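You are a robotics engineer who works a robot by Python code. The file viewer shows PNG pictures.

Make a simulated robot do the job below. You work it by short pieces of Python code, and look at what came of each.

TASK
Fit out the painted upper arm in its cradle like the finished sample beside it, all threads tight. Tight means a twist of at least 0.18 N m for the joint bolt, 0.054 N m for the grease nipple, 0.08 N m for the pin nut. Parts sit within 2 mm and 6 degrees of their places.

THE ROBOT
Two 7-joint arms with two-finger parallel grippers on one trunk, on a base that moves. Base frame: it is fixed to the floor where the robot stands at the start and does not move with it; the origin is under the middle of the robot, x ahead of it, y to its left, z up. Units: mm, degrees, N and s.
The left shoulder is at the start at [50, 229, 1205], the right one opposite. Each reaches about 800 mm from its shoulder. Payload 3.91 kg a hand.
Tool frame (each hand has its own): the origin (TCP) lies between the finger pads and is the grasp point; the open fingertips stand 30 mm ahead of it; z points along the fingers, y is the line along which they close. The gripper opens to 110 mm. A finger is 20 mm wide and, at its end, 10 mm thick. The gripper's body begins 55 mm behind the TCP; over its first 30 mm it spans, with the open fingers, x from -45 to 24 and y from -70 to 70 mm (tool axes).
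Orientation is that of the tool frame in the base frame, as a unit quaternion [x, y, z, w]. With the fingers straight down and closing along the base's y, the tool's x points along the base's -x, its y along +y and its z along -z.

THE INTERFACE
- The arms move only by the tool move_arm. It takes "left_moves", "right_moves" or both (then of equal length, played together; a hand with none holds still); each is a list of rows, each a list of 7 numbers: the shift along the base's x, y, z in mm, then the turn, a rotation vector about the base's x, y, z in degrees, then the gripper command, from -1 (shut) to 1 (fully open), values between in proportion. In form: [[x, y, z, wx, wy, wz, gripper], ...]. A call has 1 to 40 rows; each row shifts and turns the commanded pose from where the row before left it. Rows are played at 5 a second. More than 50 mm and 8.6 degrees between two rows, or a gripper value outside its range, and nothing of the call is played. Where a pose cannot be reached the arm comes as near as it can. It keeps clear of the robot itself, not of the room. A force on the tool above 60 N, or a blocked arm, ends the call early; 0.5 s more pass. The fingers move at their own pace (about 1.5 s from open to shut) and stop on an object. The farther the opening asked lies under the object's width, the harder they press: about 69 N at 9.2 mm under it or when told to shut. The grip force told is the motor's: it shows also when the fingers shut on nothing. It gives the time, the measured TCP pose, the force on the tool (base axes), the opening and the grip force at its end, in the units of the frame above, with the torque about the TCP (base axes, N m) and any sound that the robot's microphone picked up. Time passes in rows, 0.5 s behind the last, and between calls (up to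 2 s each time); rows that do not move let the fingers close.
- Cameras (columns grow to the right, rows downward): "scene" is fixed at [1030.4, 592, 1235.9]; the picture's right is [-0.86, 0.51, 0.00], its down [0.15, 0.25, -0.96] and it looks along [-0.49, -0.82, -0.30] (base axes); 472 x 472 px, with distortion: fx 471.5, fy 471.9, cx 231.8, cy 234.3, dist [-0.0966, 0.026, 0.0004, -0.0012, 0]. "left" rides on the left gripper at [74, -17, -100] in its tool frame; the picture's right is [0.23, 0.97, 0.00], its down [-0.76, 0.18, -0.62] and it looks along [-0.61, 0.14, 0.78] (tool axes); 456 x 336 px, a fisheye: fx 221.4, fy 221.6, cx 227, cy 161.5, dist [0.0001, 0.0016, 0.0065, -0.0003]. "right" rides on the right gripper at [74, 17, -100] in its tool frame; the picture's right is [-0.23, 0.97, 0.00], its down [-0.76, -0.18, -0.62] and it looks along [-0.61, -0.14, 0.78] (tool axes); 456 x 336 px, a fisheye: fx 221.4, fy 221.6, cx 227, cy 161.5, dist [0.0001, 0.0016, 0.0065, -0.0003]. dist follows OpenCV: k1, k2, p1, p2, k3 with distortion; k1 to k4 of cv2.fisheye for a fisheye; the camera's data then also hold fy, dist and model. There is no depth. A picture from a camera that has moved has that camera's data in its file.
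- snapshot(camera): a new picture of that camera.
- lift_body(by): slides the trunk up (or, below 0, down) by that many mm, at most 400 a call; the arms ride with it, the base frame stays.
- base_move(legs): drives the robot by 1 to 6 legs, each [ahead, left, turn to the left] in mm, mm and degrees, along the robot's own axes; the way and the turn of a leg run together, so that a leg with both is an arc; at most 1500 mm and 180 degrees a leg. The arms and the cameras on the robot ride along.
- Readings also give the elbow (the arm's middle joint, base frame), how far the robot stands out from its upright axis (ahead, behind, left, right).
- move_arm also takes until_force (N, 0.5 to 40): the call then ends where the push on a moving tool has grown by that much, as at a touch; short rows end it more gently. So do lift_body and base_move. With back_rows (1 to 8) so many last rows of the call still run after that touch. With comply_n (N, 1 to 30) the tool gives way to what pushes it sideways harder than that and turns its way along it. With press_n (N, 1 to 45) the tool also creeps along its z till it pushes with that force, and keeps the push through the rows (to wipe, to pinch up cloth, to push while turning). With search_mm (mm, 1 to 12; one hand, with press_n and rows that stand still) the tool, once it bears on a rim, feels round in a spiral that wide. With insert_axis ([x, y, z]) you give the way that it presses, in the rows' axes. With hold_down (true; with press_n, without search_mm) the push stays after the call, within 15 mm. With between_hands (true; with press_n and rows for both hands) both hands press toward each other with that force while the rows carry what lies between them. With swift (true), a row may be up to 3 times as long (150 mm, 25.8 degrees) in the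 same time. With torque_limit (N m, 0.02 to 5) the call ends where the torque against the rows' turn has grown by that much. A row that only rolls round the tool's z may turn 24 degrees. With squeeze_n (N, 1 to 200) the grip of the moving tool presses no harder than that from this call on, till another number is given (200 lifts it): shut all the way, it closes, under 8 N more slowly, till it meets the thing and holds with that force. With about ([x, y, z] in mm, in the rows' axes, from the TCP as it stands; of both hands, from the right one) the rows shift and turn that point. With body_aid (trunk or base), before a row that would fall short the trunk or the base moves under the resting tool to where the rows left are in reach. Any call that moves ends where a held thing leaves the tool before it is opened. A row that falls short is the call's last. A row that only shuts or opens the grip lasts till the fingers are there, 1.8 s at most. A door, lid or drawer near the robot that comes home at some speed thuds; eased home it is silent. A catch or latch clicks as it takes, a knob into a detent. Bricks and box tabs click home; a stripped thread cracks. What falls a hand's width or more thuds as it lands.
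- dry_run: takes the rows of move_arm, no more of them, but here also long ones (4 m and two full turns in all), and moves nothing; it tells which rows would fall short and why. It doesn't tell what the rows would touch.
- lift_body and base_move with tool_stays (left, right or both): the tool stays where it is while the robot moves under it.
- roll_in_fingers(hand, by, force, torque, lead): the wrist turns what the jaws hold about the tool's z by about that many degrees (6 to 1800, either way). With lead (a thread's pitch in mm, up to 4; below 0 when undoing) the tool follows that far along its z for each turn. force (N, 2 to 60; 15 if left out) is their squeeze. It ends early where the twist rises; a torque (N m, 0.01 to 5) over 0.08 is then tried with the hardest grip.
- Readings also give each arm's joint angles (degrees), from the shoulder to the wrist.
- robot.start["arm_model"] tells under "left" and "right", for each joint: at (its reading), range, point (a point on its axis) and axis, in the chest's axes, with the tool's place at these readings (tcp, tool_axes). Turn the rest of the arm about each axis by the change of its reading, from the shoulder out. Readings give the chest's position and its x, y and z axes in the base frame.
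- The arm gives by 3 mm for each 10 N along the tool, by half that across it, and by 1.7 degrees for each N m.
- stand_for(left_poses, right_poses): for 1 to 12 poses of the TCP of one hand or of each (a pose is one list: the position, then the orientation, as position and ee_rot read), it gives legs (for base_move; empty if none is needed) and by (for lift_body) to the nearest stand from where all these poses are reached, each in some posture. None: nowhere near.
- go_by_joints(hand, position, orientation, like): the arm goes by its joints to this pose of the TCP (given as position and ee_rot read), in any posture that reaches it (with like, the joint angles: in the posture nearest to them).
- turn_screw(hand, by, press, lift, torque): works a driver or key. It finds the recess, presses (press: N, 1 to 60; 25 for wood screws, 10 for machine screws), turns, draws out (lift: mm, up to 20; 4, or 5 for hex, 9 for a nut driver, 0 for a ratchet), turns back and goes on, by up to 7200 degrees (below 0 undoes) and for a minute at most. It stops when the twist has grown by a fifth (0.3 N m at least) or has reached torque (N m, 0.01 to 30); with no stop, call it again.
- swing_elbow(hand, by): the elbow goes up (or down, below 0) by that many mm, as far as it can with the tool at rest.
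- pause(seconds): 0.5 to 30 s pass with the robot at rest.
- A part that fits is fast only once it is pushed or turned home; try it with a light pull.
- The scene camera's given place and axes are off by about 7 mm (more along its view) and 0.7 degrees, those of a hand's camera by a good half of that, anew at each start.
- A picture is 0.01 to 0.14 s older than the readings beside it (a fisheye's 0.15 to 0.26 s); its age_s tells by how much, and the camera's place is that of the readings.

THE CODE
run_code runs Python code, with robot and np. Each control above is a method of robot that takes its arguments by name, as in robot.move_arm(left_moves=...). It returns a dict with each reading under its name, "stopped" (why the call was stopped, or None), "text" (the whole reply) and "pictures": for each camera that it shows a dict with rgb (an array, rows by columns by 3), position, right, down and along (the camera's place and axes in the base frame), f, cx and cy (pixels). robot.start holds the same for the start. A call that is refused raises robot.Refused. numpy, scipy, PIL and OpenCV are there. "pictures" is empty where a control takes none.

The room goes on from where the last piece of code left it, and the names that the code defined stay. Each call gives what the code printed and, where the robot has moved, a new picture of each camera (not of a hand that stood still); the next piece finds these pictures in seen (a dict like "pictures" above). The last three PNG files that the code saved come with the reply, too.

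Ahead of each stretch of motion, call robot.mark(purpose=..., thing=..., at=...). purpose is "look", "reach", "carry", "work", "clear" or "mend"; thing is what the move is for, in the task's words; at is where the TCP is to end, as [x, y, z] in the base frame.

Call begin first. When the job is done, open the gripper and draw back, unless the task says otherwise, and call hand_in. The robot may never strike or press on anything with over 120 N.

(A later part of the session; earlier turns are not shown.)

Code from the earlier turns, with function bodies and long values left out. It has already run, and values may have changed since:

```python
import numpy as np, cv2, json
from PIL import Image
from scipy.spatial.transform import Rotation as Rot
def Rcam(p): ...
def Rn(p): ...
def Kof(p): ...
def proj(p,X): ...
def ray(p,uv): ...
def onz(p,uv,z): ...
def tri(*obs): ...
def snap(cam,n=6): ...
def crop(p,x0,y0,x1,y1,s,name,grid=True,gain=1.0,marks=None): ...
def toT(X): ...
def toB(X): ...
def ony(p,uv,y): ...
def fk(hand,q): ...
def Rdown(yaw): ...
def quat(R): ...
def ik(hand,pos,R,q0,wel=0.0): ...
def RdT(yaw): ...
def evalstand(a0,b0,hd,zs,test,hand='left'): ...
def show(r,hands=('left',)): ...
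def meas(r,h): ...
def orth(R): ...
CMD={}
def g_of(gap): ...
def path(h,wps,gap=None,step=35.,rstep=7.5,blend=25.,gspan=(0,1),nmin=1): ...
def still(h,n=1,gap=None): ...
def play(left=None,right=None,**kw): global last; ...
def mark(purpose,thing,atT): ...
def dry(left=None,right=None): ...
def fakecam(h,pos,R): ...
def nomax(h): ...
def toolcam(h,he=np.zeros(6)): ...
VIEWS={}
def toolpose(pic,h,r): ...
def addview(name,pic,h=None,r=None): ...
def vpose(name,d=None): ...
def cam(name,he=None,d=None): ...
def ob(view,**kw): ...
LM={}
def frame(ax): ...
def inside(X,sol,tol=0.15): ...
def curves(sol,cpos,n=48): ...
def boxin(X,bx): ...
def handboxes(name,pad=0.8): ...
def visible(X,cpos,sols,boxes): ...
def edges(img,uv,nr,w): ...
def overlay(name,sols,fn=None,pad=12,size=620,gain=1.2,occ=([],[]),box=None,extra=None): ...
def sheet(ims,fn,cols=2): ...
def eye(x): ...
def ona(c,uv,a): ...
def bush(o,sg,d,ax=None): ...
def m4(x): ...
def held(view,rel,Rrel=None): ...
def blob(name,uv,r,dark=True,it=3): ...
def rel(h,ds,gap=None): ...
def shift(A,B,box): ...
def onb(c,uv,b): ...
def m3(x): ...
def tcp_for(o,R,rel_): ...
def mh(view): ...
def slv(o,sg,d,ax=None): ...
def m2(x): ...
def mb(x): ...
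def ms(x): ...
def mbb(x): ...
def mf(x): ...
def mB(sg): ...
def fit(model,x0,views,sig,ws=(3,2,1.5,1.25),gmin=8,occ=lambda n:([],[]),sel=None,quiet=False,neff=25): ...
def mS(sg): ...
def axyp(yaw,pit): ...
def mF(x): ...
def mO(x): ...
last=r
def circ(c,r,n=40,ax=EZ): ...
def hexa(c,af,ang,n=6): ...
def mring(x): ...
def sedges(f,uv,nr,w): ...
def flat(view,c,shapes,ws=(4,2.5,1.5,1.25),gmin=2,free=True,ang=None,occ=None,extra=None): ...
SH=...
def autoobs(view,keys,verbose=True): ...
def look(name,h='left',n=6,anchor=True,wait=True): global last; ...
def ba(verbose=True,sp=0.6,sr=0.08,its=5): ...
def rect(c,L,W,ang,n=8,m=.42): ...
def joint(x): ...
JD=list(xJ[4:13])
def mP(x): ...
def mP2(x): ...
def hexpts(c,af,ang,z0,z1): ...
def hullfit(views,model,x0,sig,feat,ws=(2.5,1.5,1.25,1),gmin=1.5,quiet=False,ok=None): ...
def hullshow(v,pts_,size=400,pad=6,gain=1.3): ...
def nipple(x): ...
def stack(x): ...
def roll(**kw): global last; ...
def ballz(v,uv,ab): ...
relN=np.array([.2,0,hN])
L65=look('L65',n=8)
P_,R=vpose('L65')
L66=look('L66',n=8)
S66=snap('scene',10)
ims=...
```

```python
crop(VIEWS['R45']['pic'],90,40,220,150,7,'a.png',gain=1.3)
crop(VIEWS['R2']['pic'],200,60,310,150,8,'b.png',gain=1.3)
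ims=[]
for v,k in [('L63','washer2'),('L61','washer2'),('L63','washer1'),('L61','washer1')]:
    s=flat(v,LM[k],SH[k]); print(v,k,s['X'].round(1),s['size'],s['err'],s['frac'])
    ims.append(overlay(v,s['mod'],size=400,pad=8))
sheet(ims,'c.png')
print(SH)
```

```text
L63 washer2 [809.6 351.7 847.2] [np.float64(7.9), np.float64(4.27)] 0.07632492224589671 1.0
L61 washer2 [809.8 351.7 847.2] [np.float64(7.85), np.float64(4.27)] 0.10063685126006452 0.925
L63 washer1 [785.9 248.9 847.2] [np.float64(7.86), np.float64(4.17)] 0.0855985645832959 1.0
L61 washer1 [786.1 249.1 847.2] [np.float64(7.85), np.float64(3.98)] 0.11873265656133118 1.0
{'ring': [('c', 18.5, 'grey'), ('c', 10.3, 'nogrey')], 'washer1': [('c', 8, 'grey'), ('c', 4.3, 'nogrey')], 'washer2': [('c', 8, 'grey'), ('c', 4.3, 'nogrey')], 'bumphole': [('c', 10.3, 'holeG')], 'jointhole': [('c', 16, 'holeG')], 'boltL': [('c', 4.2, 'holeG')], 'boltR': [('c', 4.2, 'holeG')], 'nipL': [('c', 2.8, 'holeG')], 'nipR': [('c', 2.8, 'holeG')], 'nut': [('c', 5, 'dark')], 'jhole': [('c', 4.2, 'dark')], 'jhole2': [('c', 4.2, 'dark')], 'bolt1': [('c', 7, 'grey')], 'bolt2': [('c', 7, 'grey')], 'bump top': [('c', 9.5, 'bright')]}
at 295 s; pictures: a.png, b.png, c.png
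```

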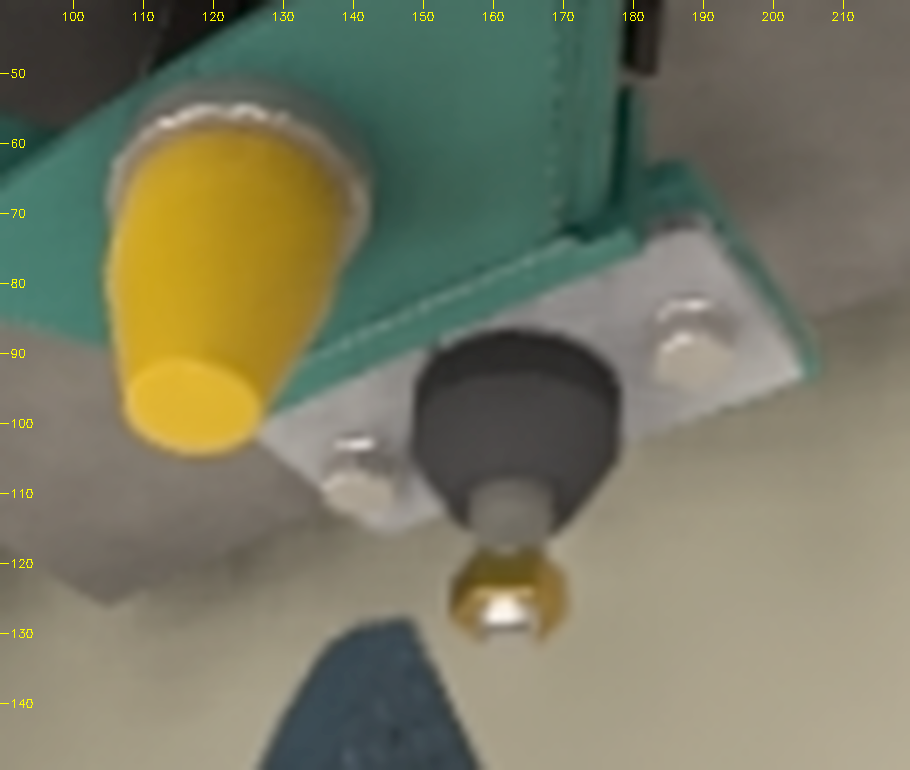

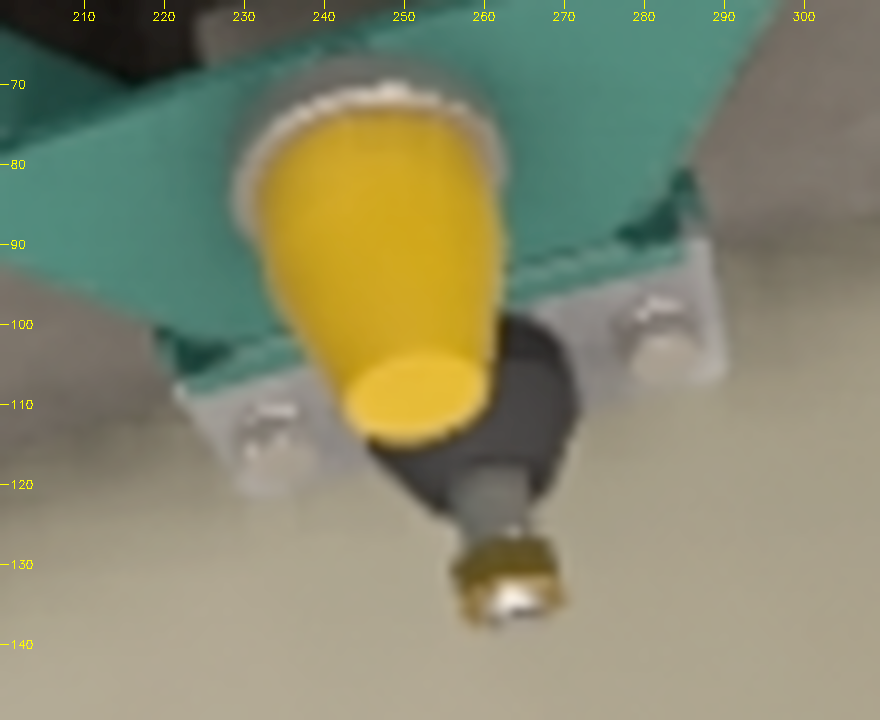

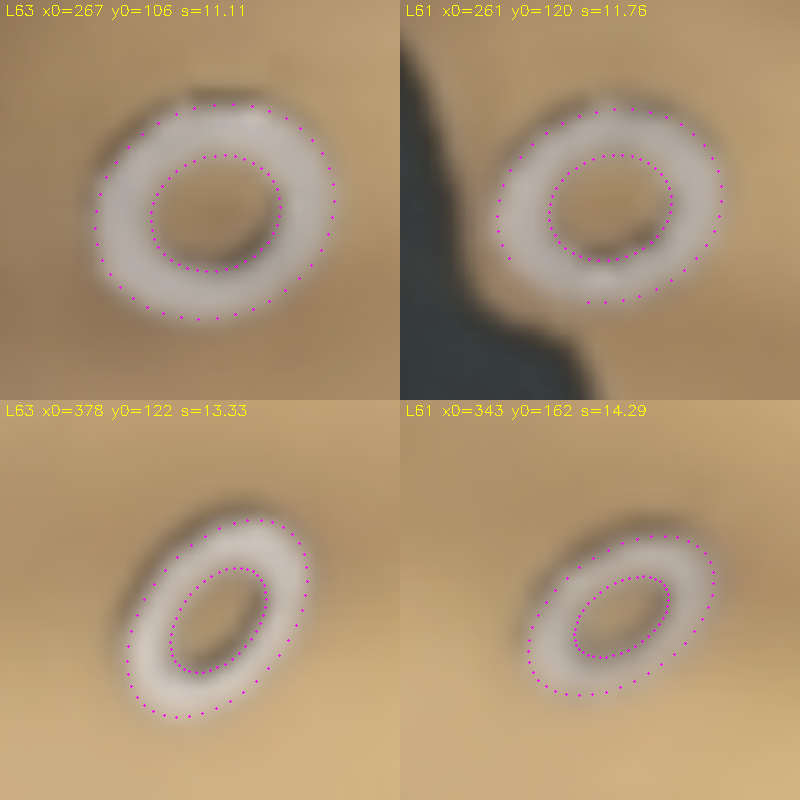

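```python
W1=np.array([786.2,249.2,846.0])
p=CMD['left'][0]
rows=path('left',[(p+[0,0,46],None),((720,70,1003),RdT(84)),((W1[0],W1[1],925),RdT(92)),((W1[0],W1[1],889),RdT(92))],gap=28,gspan=(.2,.7))
t=dry(rows)
if 'every row' in t:
    mark('reach','washer for the first joint bolt',W1+[0,0,30.3])
    play(rows)
    look('L67')
    autoobs('L67',['washer1','washer2','ring','nut','bolt1','bolt2'])
    s=flat('L67',LM['washer1'],SH['washer1']);print(s['X'],s['size'],s['err'],s['frac'])
    crop(VIEWS['L67']['pic'],160,70,310,210,6,'a.png',gain=1.2)
```

```text
20 rows; every row is in reach
t 299.7 stopped: None
  left T [783.1 249.3 889. ] yaw 92.0 z [-0.  0. -1.] F [ 0.2 -0.4 -0.5] M [-0.009, -0.004, 0.01] gap 27.5 grip 0.1 q [80.7, 68.4, -100.0, 92.5, -94.3, 71.7, -53.6]
  > left joints allow a turn about the tool's z of: [110.0, -220.0]
  cmd [786.2 249.2 889. ] meas-cmd [[-3.1, 0.1, 0.0], [-3.2, 1.1, -2.2]] drot [ 0.06  0.1  -0.  ]
L67 pose [783.95 250.48 889.24] vs cmd [-2.25  1.28  0.24] [-0.03  0.09  0.01] F [-0.2  0.1  0.4]
L67 washer1 [-0.3  0.9] [np.float64(7.94), np.float64(4.19)] err 0.07 frac 1.00 
L67 ring [-0.2  1. ] [np.float64(18.94), np.float64(10.76)] err 0.09 frac 0.71 
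L67 nut [-1.2  1. ] [np.float64(5.03)] err 0.10 frac 1.00 
L67 bolt1 [-0.4  1. ] [np.float64(6.49)] err 0.21 frac 1.00 
L67 bolt2 [-0.4  1. ] [np.float64(6.51)] err 0.14 frac 1.00 
[786.33 250.48 847.16] [np.float64(7.94), np.float64(4.19)] 0.07397502462951432 1.0
at 300 s; pictures: scene, left, a.png
```

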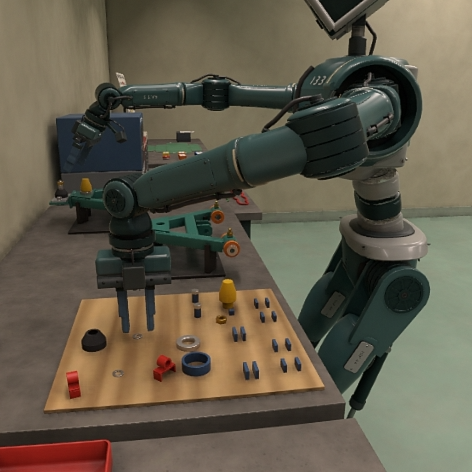

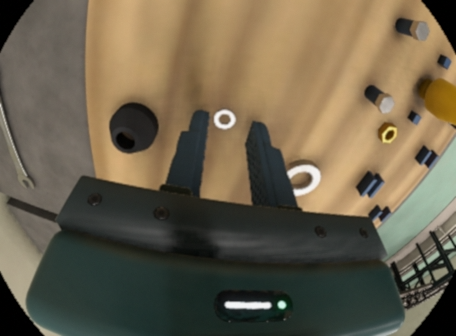

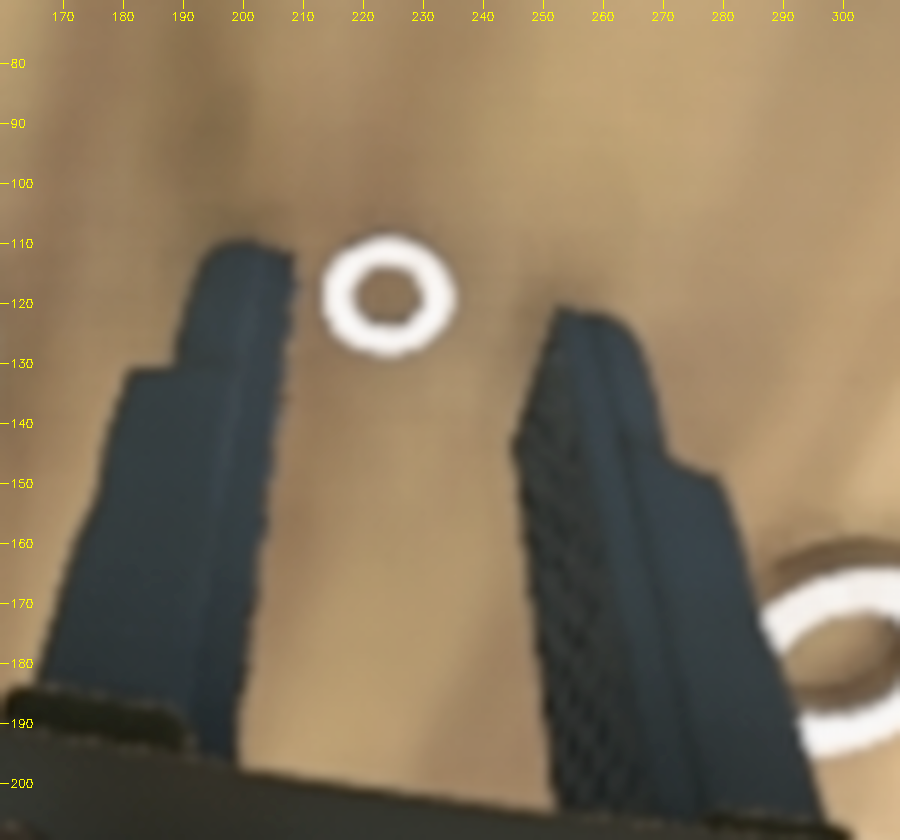

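```python
r=play(rel('left',[(2.4,0,-7),(0,0,-3.5),(0,0,-1.5),(0,0,-1),(0,0,-1),(0,0,-1),(0,0,-1)]),until_force=1.5)
look('L68')
s=flat('L68',LM['washer1'],SH['washer1']);print(s['X'],s['size'],s['err'],s['frac'])
P_,R_=vpose('L68');print('rel',R_.T@(s['X']-P_))
crop(VIEWS['L68']['pic'],160,70,310,210,6,'a.png',gain=1.2)
```

```text
t 302.4 stopped: stopped in row 7 (left hand): the force on the tool changed by as much as was asked; the commanded pose now lies on the row's line, as far along as the tool got
  left T [788.2 247.9 876.2] yaw 92.0 z [-0.  0. -1.] F [-0.   0.5  0.1] M [0.021, -0.024, -0.01] gap 27.5 grip 0.1 q [79.2, 66.9, -100.1, 90.4, -94.6, 70.0, -54.0]
  > left joints allow a turn about the tool's z of: [110.0, -220.0]
  > stopped in row 7 (left hand): the force on the tool changed by as much as was asked; the commanded pose now lies on the row's line, as far along as the tool got
  cmd [786.35 250.48 873.24] meas-cmd [[1.8, -2.6, 3.0], [1.9, -1.6, 1.3]] drot [ 0.06  0.1  -0.  ]
  re-anchored [788.23 248.39 875.36]
L68 pose [788.64 248.79 875.43] vs cmd [0.41 0.4  0.07] [-0.02  0.02 -0.01] F [-0.6 -0.3  0.3]
[786.65 249.09 847.16] [np.float64(7.95), np.float64(4.24)] 0.0651559220831186 1.0
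rel [-0.37  1.97 28.28]
at 303 s; pictures: scene, left, a.png
```

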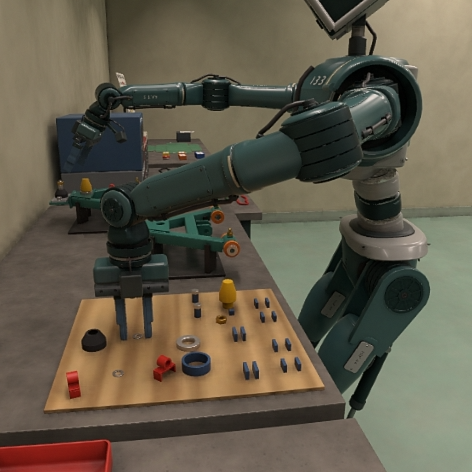

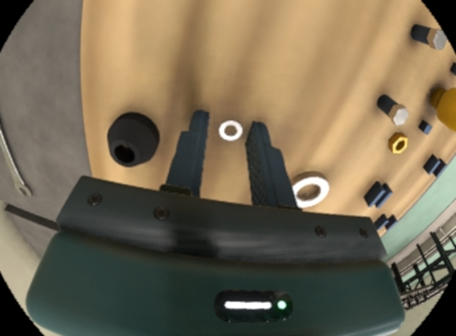

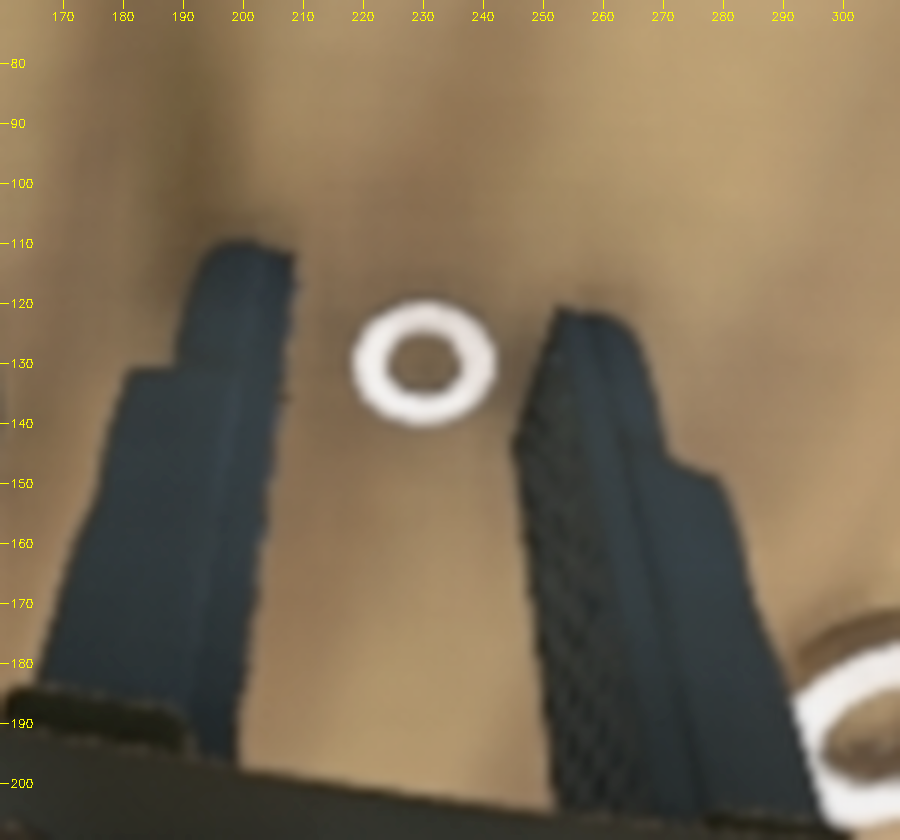

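```python
r=play(rel('left',[(0,0,-.4)])+still('left',1,gap=0),squeeze_n=10)
look('L69',wait=False)
s=flat('L69',[788.5,249.1,847.16],SH['washer1']);print(s['X'],s['size'],s['err'],s['frac'])
P_,R_=vpose('L69');print('rel',R_.T@(s['X']-P_))
crop(VIEWS['L69']['pic'],190,95,270,175,10,'a.png',gain=1.2)
```

```text
t 304.1 stopped: None
  left T [788.3 247.9 876.2] yaw 92.0 z [-0.  0. -1.] F [-0.3  0.3 -0.5] M [-0.004, 0.009, 0.02] gap 14.4 grip 11.9 q [79.2, 66.9, -100.1, 90.4, -94.6, 70.0, -54.0]
  > left joints allow a turn about the tool's z of: [110.0, -220.0]
  cmd [788.64 248.79 875.03] meas-cmd [[-0.4, -0.9, 1.2], [-0.2, 0.2, -0.5]] drot [ 0.16  0.03 -0.  ]
L69 pose [788.73 248.83 875.45] vs cmd [0.09 0.03 0.42] [ 0.02 -0.01  0.03] F [-0.3  0.3 -0.5]
[788.92 243.99 847.16] [np.float64(7.95), np.float64(4.24)] 0.05658415435012039 0.8
rel [ 4.85 -0.01 28.29]
at 304 s; pictures: scene, left, a.png
```

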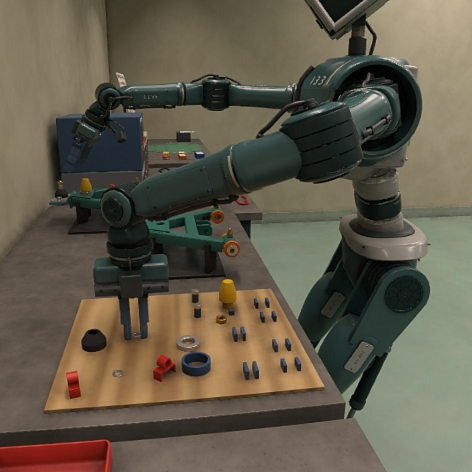

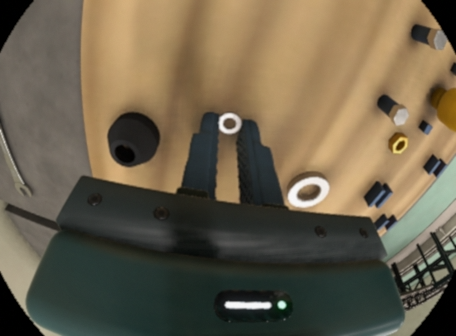

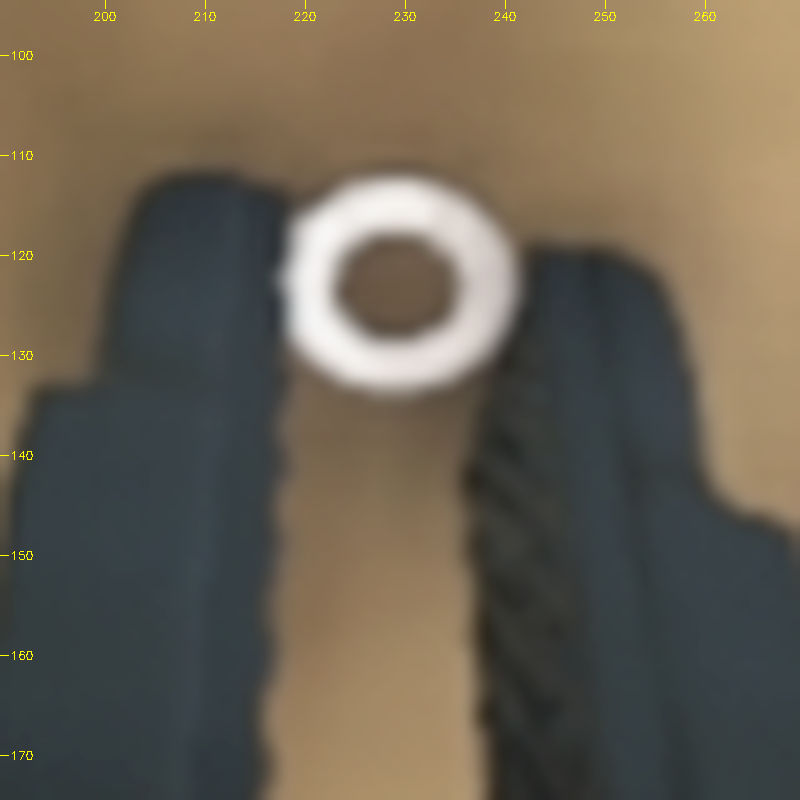

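```python
relW=R_.T@(s['X']-P_)
TW=np.array([818.2,-93.6,917.6+1.6])
mark('carry','washer to the left hole of the ball joint plate',tcp_for(TW,RdT(92),relW))
r=play(rel('left',[(0,0,2),(0,0,6),(0,-2,10)]))
look('L70')
s=flat('L70',held('L70',relW),SH['washer1']);print(s['X'],s['size'],s['err'],s['frac'])
P_,R_=vpose('L70');print('rel',R_.T@(s['X']-P_))
crop(VIEWS['L70']['pic'],190,95,270,175,10,'a.png',gain=1.2)
```

```text
t 305.7 stopped: None
  left T [788.9 246.3 893. ] yaw 92.0 z [-0.  0. -1.] F [-0.1  0.4  0.2] M [-0.026, 0.011, -0.01] gap 14.4 grip 12.3 q [80.8, 67.6, -99.1, 91.8, -94.2, 72.6, -53.6]
  > left joints allow a turn about the tool's z of: [110.0, -220.0]
  cmd [788.73 246.83 893.45] meas-cmd [[0.2, -0.5, -0.4], [-0.3, 0.0, -1.7]] drot [ 0.16  0.03 -0.  ]
L70 pose [788.75 247.22 892.64] vs cmd [ 0.01  0.39 -0.81] [0.03 0.03 0.02] F [0.5 1.1 0.4]
[788.9  242.38 864.35] [np.float64(7.9), np.float64(4.26)] 0.05599086015539323 0.8
rel [ 4.85 -0.   28.29]
at 306 s; pictures: scene, left, a.png
```

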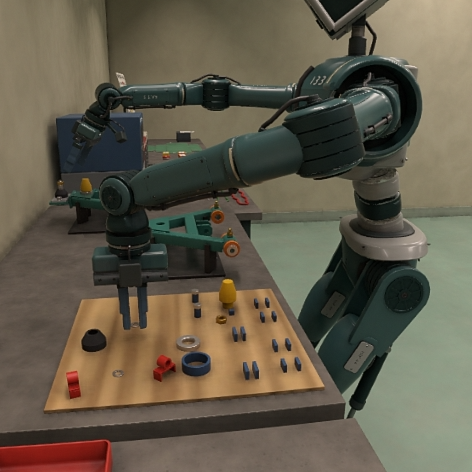

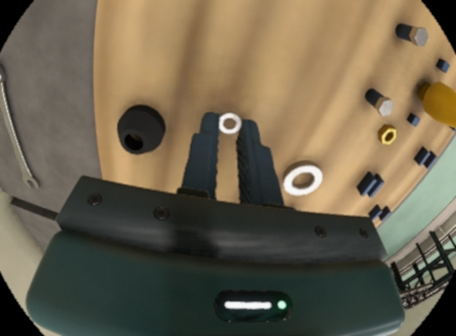

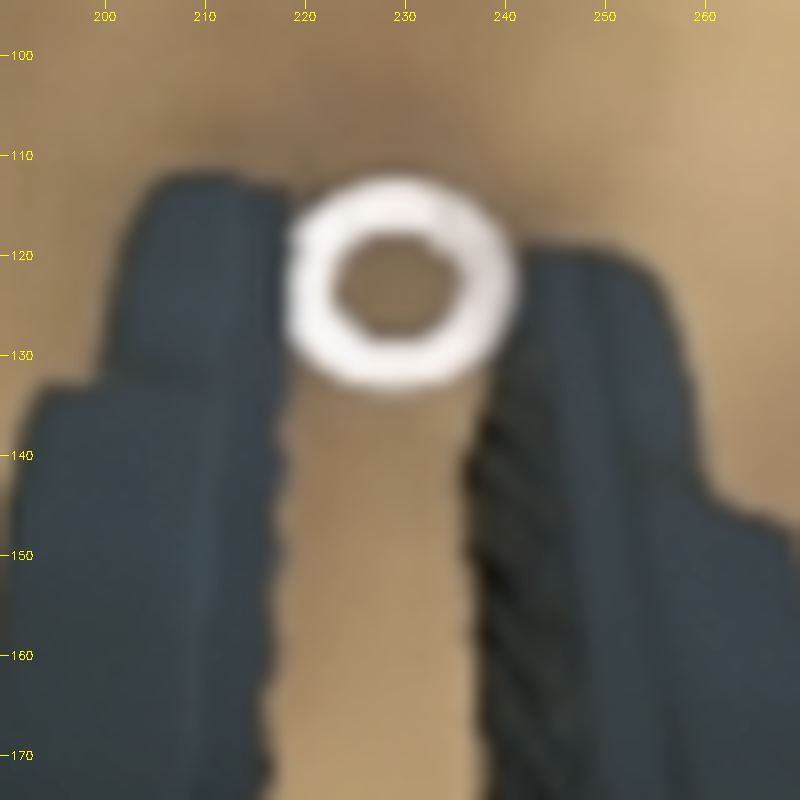

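```python
R=RdT(91)
tp=tcp_for(TW,R,relW);print(tp)
rows=path('left',[((797,170,960),None),((tp[0],tp[1]+14,980),R),((tp[0],tp[1],tp[2]+15),R)],step=32,blend=22)
t=dry(rows)
if 'every row' in t:
    play(rows)
    look('L71')
    s=flat('L71',held('L71',relW),SH['washer1']);P_,R_=vpose('L71');print('rel',R_.T@(s['X']-P_),s['size'],s['err'],s['frac'])
    J0=[818.1,-128.4,917.6,90.]
    x=fit(lambda x:joint(list(x)+JD),J0,['L71'],[3,3,.3,3])
    overlay('L71',joint(list(x)+JD),'a.png',size=900,pad=25)
```

```text
[818.11 -88.75 947.49]
13 rows; every row is in reach
t 309.2 stopped: None
  left T [819.3 -89.4 960.9] yaw 91.0 z [-0.  0. -1.] F [ 0.2 -0.5  0.3] M [-0.006, 0.041, -0.01] gap 14.4 grip 12.4 q [87.0, 19.0, -94.0, 74.0, -91.3, 84.7, -24.5]
  > left joints allow a turn about the tool's z of: [140.0, -190.0]
  cmd [818.11 -88.75 962.49] meas-cmd [[1.2, -0.6, -1.6], [0.8, -1.9, -0.4]] drot [0.13 0.19 0.01]
L71 pose [819.1  -89.4  961.23] vs cmd [ 0.99 -0.65 -1.26] [ 0.19  0.22 -0.  ] F [ 0.   0.  -0.5]
rel [ 4.84  0.06 28.29] [np.float64(7.9), np.float64(4.41)] 0.0820878230244228 0.8
fit [ 818.85 -128.87  917.56   89.37] sd [0.08 0.1  0.26 0.3 ] n {'L71': 222} med px 0.39
at 310 s; pictures: scene, left, a.png
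```

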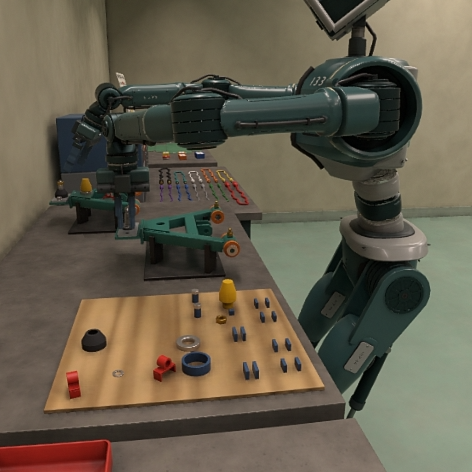

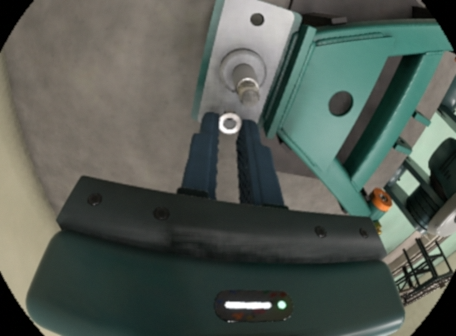

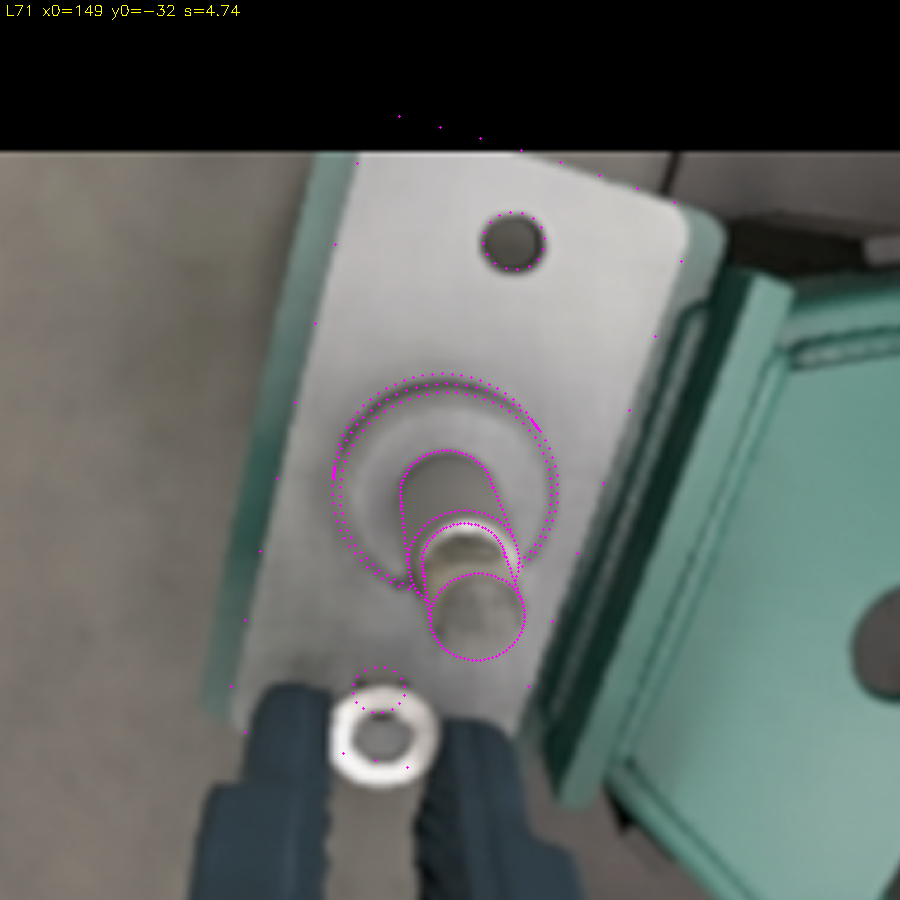

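```python
u=np.array([np.cos(np.radians(x[3])),np.sin(np.radians(x[3])),0]);H=np.array(x[:3])+35*u
d=H-held('L71',relW);print(H,d)
play(rel('left',[(d[0],d[1],-7),(0,0,-3),(0,0,-1.2)]))
look('L72')
x=fit(lambda x:joint(list(x)+JD),x,['L72'],[3,3,.3,3])
u=np.array([np.cos(np.radians(x[3])),np.sin(np.radians(x[3])),0]);H=np.array(x[:3])+35*u
s=flat('L72',held('L72',relW),SH['washer1']);print('washer',s['X'],'hole',H)
ims=[overlay('L72',joint(list(x)+JD),size=600,pad=10),overlay('L72',[circ(H,4.05)],size=600,pad=16)];sheet(ims,'a.png')
```

```text
[819.23 -93.87 917.56] [  0.15   0.28 -15.36]
t 310.8 stopped: None
  left T [818.1 -88.1 949.6] yaw 91.0 z [-0.01  0.   -1.  ] F [-0.2  0.5  0. ] M [-0.013, 0.005, 0.01] gap 14.4 grip 11.7 q [86.0, 19.1, -94.5, 74.0, -92.0, 83.7, -24.6]
  > left joints allow a turn about the tool's z of: [140.0, -200.0]
  cmd [819.25 -89.12 950.03] meas-cmd [[-1.1, 1.0, -0.4], [-1.1, -0.2, 0.9]] drot [-0.    0.07  0.01]
L72 pose [818.86 -88.68 950.79] vs cmd [-0.39  0.43  0.76] [-0.01 -0.04  0.02] F [0.4 0.3 0.2]
fit [ 819.19 -128.72  917.45   89.36] sd [0.08 0.1  0.24 0.33] n {'L72': 201} med px 0.35
washer [818.82 -93.43 922.48] hole [819.58 -93.73 917.45]
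at 311 s; pictures: scene, left, a.png
```

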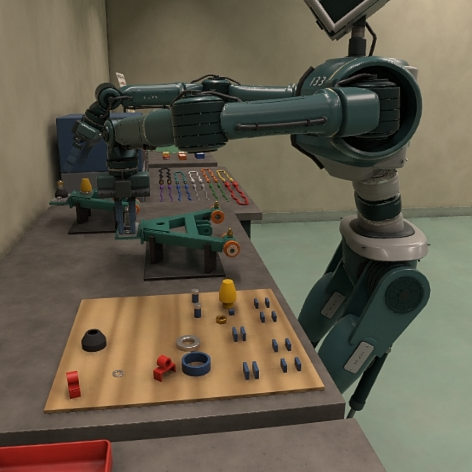

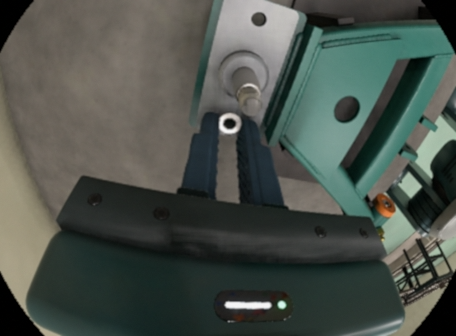

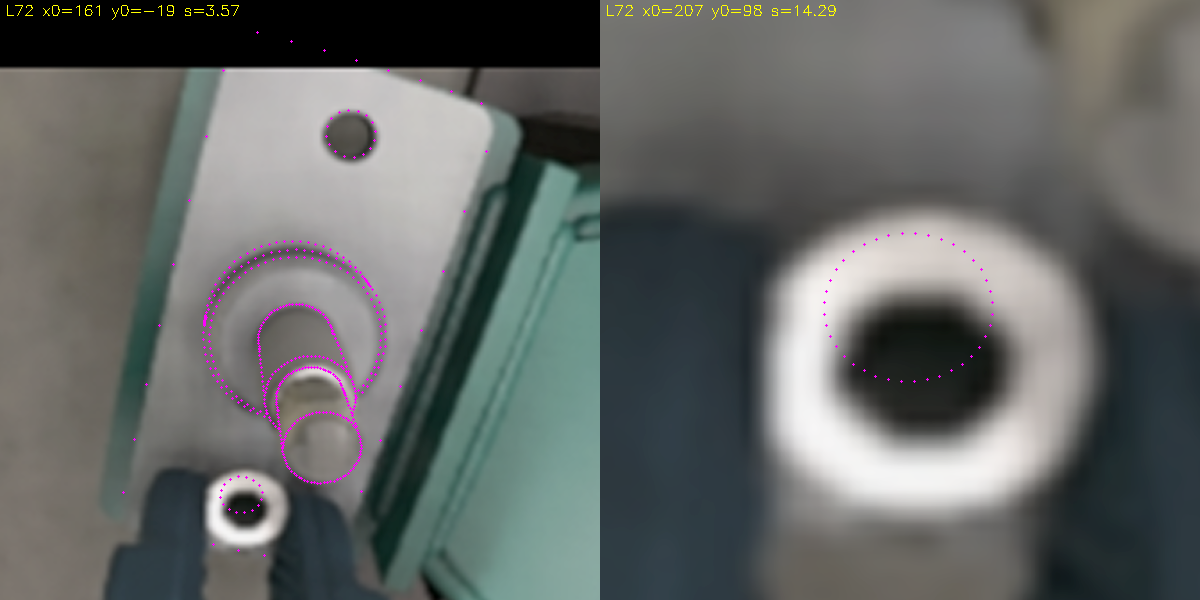

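```python
H71=np.array([819.23,-93.87,917.56])
ims=[overlay('L71',[circ(H71,4.05)],size=600,box=(207,98,42),gain=1.6),overlay('L72',[circ(H,4.05)],size=600,box=(207,98,42),gain=2.5)];sheet(ims,'a.png')
for v in ['L71','L72']:
    for z in (917.5,):
        s=flat(v,[818.6,-163.8,z],[('c',4.2,'dark')]);print(v,s['X'],s['size'],s['err'])
print(VIEWS['L72']['pic']['rgb'][114:132,229].tolist())
```

```text
L71 [ 818.49 -163.37  917.5 ] [np.float64(4.24)] 0.05137000269347234
L72 [ 818.86 -163.17  917.5 ] [np.float64(4.28)] 0.05264620898347451
[[201, 194, 188], [209, 201, 195], [206, 198, 192], [181, 175, 169], [115, 111, 106], [47, 46, 42], [14, 17, 13], [11, 15, 12], [14, 18, 15], [17, 21, 18], [19, 22, 19], [23, 25, 22], [26, 27, 25], [31, 31, 29], [83, 84, 82], [168, 168, 167], [225, 226, 225], [241, 241, 241]]
at 311 s; pictures: a.png
```

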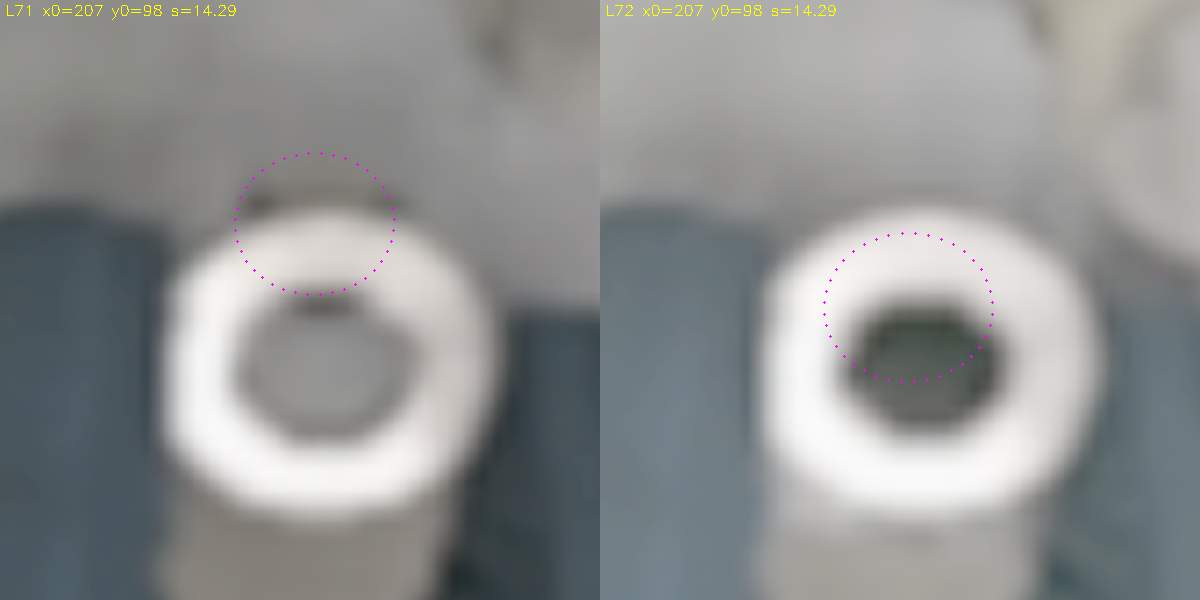

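```python
r=play(rel('left',[(0.7,0.1,-1.2),(0,0,-1),(0,0,-1),(0,0,-1),(0,0,-1),(0,0,-1)]),until_force=1.2)
look('L73')
x=fit(lambda x:joint(list(x)+JD),x,['L73'],[3,3,.3,3])
s2=flat('L73',[818.6,-163.8,917.5],[('c',4.2,'dark')]);print('right hole',s2['X'])
s=flat('L73',held('L73',relW),SH['washer1']);print('washer',s['X'])
P_,R_=vpose('L73');print('rel',R_.T@(s['X']-P_))
ims=[overlay('L73',joint(list(x)+JD),size=600,pad=10),overlay('L73',[circ((0,0,0),4.05)],size=600,box=(207,98,42),gain=2.5)];sheet(ims,'a.png')
```

```text
t 312.9 stopped: stopped in row 6 (left hand): the force on the tool changed by as much as was asked; the commanded pose now lies on the row's line, as far along as the tool got
  left T [819.9 -89.  948.4] yaw 91.0 z [-0.  0. -1.] F [0.7 0.6 0.3] M [-0.013, -0.048, -0.02] gap 14.4 grip 11.9 q [85.7, 18.9, -94.6, 73.6, -92.1, 83.4, -24.8]
  > left joints allow a turn about the tool's z of: [140.0, -200.0]
  > stopped in row 6 (left hand): the force on the tool changed by as much as was asked; the commanded pose now lies on the row's line, as far along as the tool got
  cmd [819.56 -88.58 944.59] meas-cmd [[0.4, -0.4, 3.8], [-1.1, -1.4, 3.3]] drot [-0.07 -0.03  0.01]
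  re-anchored [819.21 -89.51 948.13]
L73 pose [819.59 -88.97 948.16] vs cmd [0.39 0.54 0.03] [-0.09 -0.04 -0.03] F [ 0.2  0.1 -0.2]
fit [ 818.96 -128.79  917.37   89.19] sd [0.08 0.09 0.23 0.29] n {'L73': 211} med px 0.39
right hole [ 818.5  -163.44  917.5 ]
washer [819.54 -93.77 919.86]
rel [ 4.86  0.04 28.29]
at 313 s; pictures: scene, a.png
```

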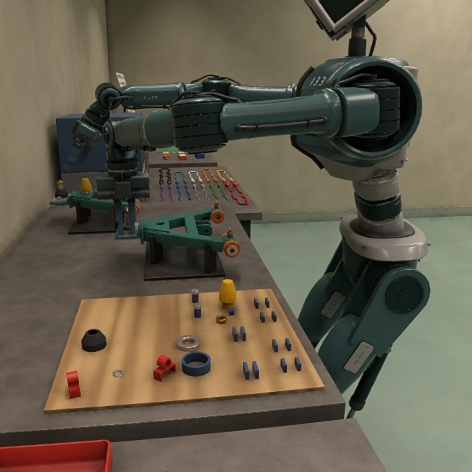

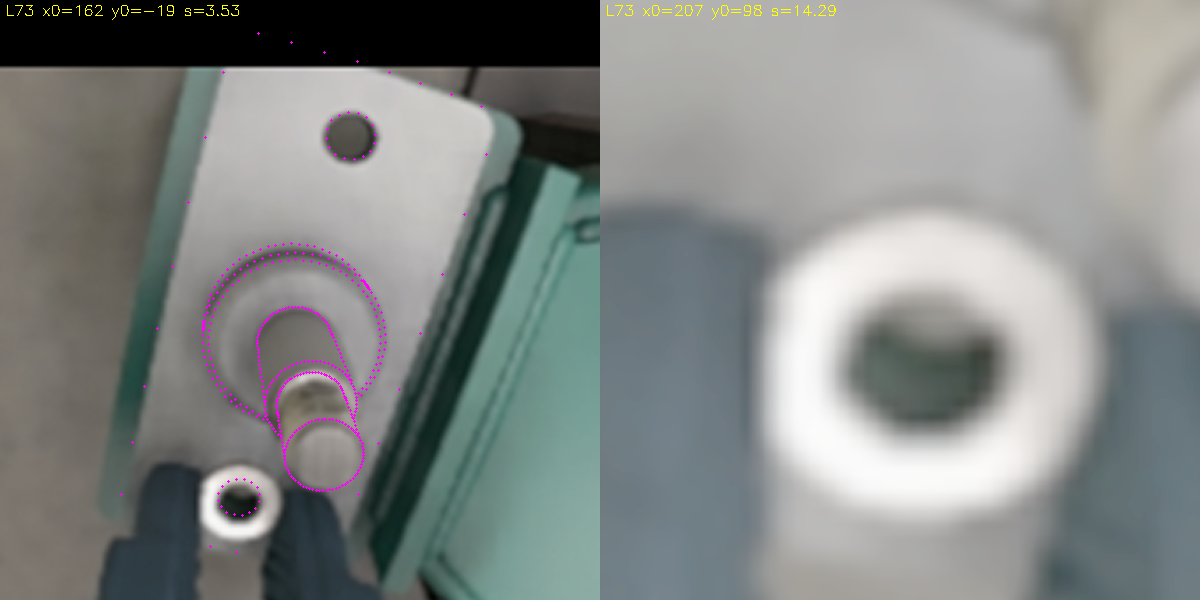

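```python
p=CMD['left'][0]
mark('clear','washer on the left hole',p+[0,0,16])
play(still('left',1,gap=19)+rel('left',[(0,0,4),(0,0,12)],gap=19))
look('L74')
x=fit(lambda x:joint(list(x)+JD),[818.9,-128.6,918,89.3],['L74'],[3,3,.3,3])
s2=flat('L74',[818.6,-163.8,918],[('c',4.2,'dark')]);print('right hole',s2['X'])
s=flat('L74',[819.5,-93.7,919.7],[('c',8,'bright'),('c',4.2,'dark')]);print('washer',s['X'],s['size'],s['err'],s['frac'])
ims=[overlay('L74',joint(list(x)+JD),size=600,pad=10),overlay('L74',s['mod'],size=600,pad=8,gain=1.5)];sheet(ims,'a.png')
```

```text
t 314.6 stopped: None
  left T [819.7 -88.9 964.3] yaw 91.0 z [-0.  0. -1.] F [-0.1  0.3  1.6] M [0.0, 0.0, -0.01] gap 19.2 grip 0.2 q [87.1, 19.2, -93.8, 74.2, -91.3, 84.9, -24.6]
  > left joints allow a turn about the tool's z of: [140.0, -190.0]
  cmd [819.59 -88.97 964.16] meas-cmd [[0.1, 0.1, 0.1], [-0.7, -0.9, -0.2]] drot [-0.13 -0.12  0.01]
L74 pose [819.79 -88.76 964.14] vs cmd [ 0.2   0.22 -0.02] [-0.02 -0.04  0.  ] F [ 0.3 -0.5 -0.1]
fit [ 819.13 -128.56  918.03   89.2 ] sd [0.08 0.1  0.26 0.3 ] n {'L74': 247} med px 0.35
right hole [ 818.63 -163.21  918.  ]
washer [819.66 -93.14 919.7 ] [np.float64(7.8), np.float64(4.12)] 0.08881796389611374 1.0
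at 315 s; pictures: scene, left, a.png
```

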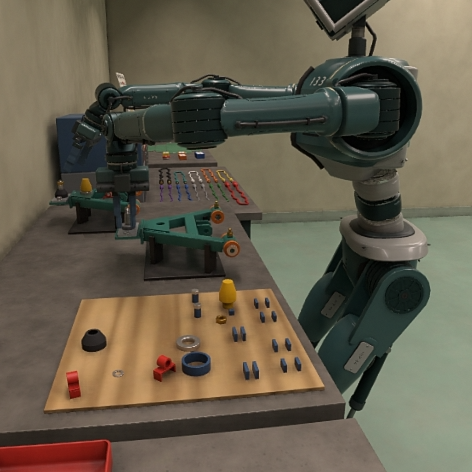

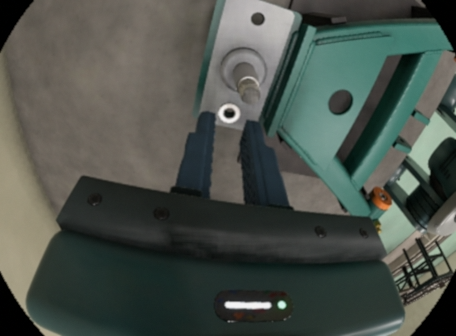

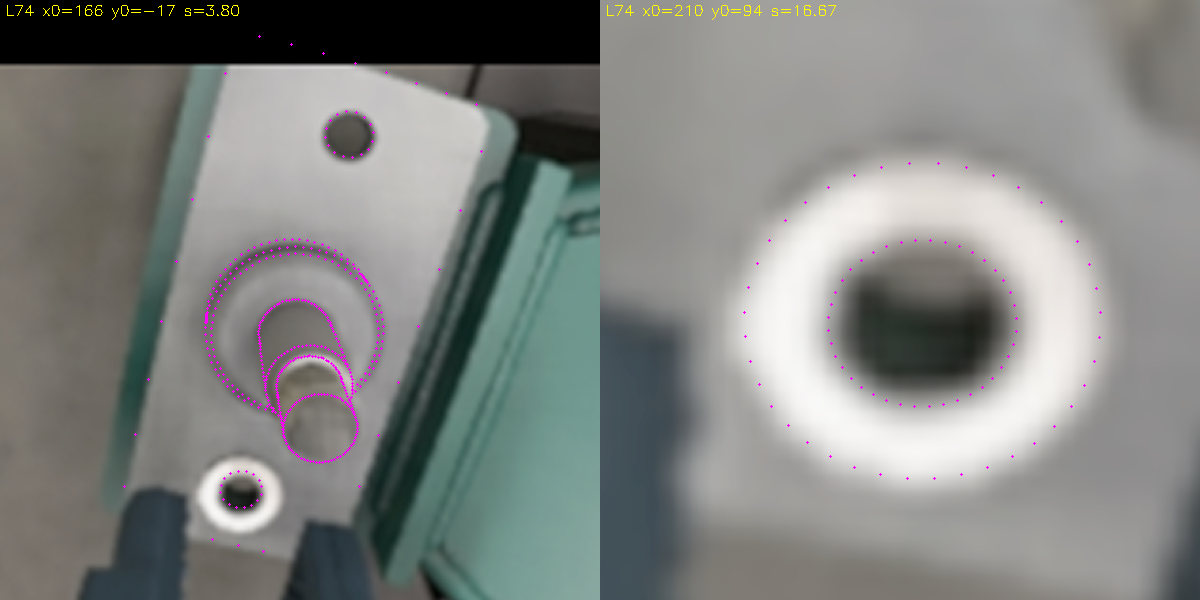

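```python
W2=np.array([809.9,352.2,846.0])
rows=path('left',[((818,-55,975),None),((811,300,940),RdT(92)),((W2[0],W2[1],912),RdT(92)),((W2[0],W2[1],888),RdT(92))],gap=27,gspan=(.2,.7),blend=20)
t=dry(rows)
if 'every row' in t:
    mark('reach','washer for the second joint bolt',W2+[0,0,30])
    play(rows)
    look('L75')
    s=flat('L75',LM['washer2'],SH['washer2']);print(s['X'],s['size'],s['err'],s['frac'])
    P_,R_=vpose('L75');print('rel',R_.T@(s['X']-P_))
    Image.fromarray(cv2.resize(VIEWS['L75']['pic']['rgb'],None,fx=2.5,fy=2.5,interpolation=cv2.INTER_CUBIC)).save('a.png')
```

```text
15 rows; every row is in reach
t 318.7 stopped: None
  left T [810.7 351.6 887.7] yaw 92.0 z [ 0.01 -0.01 -1.  ] F [-0.4  0.5  0.1] M [-0.024, -0.021, -0.01] gap 26.6 grip 0.1 q [73.6, 70.1, -92.5, 74.2, -90.4, 70.9, -74.5]
  > left joints allow a turn about the tool's z of: [90.0, -240.0]
  cmd [809.9 352.2 888. ] meas-cmd [[0.8, -0.6, -0.3], [0.5, 0.8, -0.4]] drot [-0.35 -0.32 -0.  ]
L75 pose [810.87 352.19 887.9 ] vs cmd [ 0.97 -0.01 -0.1 ] [-0.3  -0.34  0.  ] F [-0.3  0.5  0.3]
[810.79 352.73 847.22] [np.float64(7.94), np.float64(4.23)] 0.0625125070900516 1.0
rel [-0.76  0.29 40.68]
at 319 s; pictures: scene, left, a.png
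```

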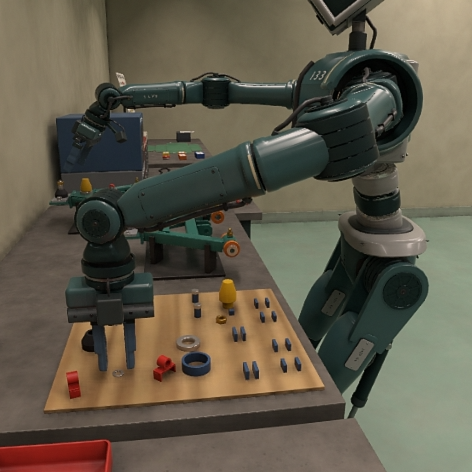

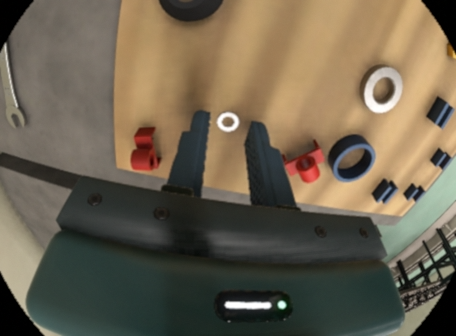

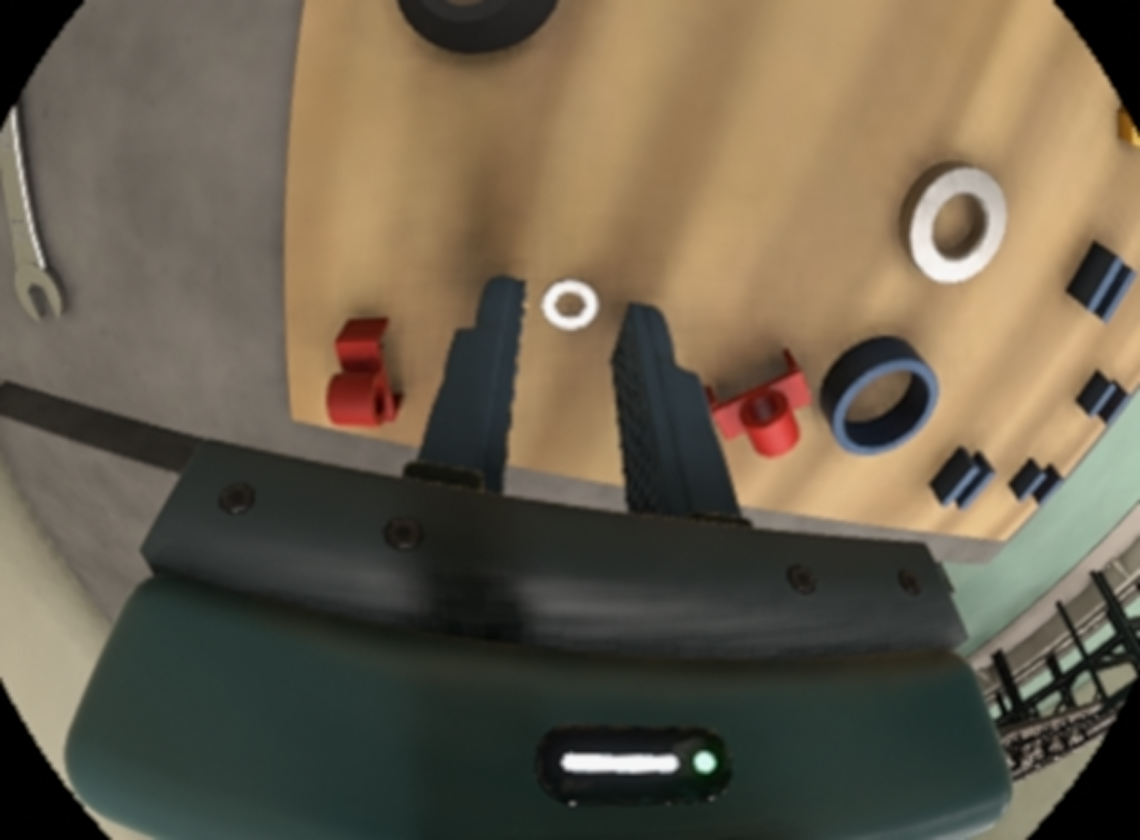

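```python
w=np.degrees(Rot.from_matrix(RdT(92)@CMD['left'][1].T).as_rotvec());print(w)
r=play(rel('left',[(0,0.6,-6.5,*w),(0,0,-3.5),(0,0,-1.5),(0,0,-1),(0,0,-1),(0,0,-1),(0,0,-1),(0,0,-1)]),until_force=1.5)
look('L76')
s=flat('L76',LM['washer2'],SH['washer2']);P_,R_=vpose('L76');rl=R_.T@(s['X']-P_);print('rel',rl,R_[:,2])
if r['stopped'] and abs(rl[0])<2.5 and abs(rl[1])<3 and P_[2]<876.3:
    r=play(rel('left',[(0,0,-.4)])+still('left',1,gap=0),squeeze_n=10)
    look('L77',wait=False)
    s=flat('L77',held('L77',np.array([2,0,28.3])),SH['washer1'],ws=(6,4,2.5,1.5,1.25));print(s['X'],s['size'],s['err'],s['frac'])
    P_,R_=vpose('L77');relW=R_.T@(s['X']-P_);print('rel',relW)
    overlay('L77',s['mod'],'a.png',size=700,pad=25)
```

```text
[ 0.3   0.34 -0.  ]
t 320.7 stopped: stopped in row 5 (left hand): the force on the tool changed by as much as was asked; the commanded pose now lies on the row's line, as far along as the tool got
  left T [808.3 352.9 874.7] yaw 92.0 z [-0. -0. -1.] F [-0.5 -0.3  0.8] M [-0.019, -0.008, 0.0] gap 26.6 grip 0.1 q [72.3, 69.2, -92.7, 72.8, -90.2, 69.9, -74.9]
  > left joints allow a turn about the tool's z of: [90.0, -240.0]
  > stopped in row 5 (left hand): the force on the tool changed by as much as was asked; the commanded pose now lies on the row's line, as far along as the tool got
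  cmd [810.87 352.79 871.4 ] meas-cmd [[-2.6, 0.1, 3.3], [-1.0, 1.0, 4.8]] drot [-0.19  0.12 -0.  ]
  re-anchored [809.08 353.35 875.46]
L76 pose [809.87 354.44 876.03] vs cmd [0.79 1.09 0.56] [-0.17  0.16  0.06] F [-0.4  0.8 -0.3]
rel [ 1.11 -0.29 28.82] [-0. -0. -1.]
t 323.2 stopped: None
  left T [809.8 353.3 876.3] yaw 92.0 z [ 0.  0. -1.] F [ 0.3 -0.2  3.9] M [-0.002, 0.032, 0.01] gap 1.0 grip 35.2 q [72.3, 69.4, -92.7, 73.1, -90.5, 69.7, -74.7]
  > left joints allow a turn about the tool's z of: [90.0, -240.0]
  cmd [809.87 354.44 875.63] meas-cmd [[-0.0, -1.2, 0.7], [-0.3, -0.0, 1.1]] drot [ 0.1  -0.06 -0.  ]
L77 pose [809.38 353.91 875.9 ] vs cmd [-0.49 -0.53  0.27] [ 0.11 -0.08  0.03] F [ 0.3 -0.2  3.9]
Traceback (most recent call last):
  File "code118", line 8, in <module>
    s=flat('L77',held('L77',np.array([2,0,28.3])),SH['washer1'],ws=(6,4,2.5,1.5,1.25));print(s['X'],s['size'],s['err'],s['frac'])
                                                                                             ~^^^^^
TypeError: 'NoneType' object is not subscriptable
at 323 s; pictures: scene, left
```

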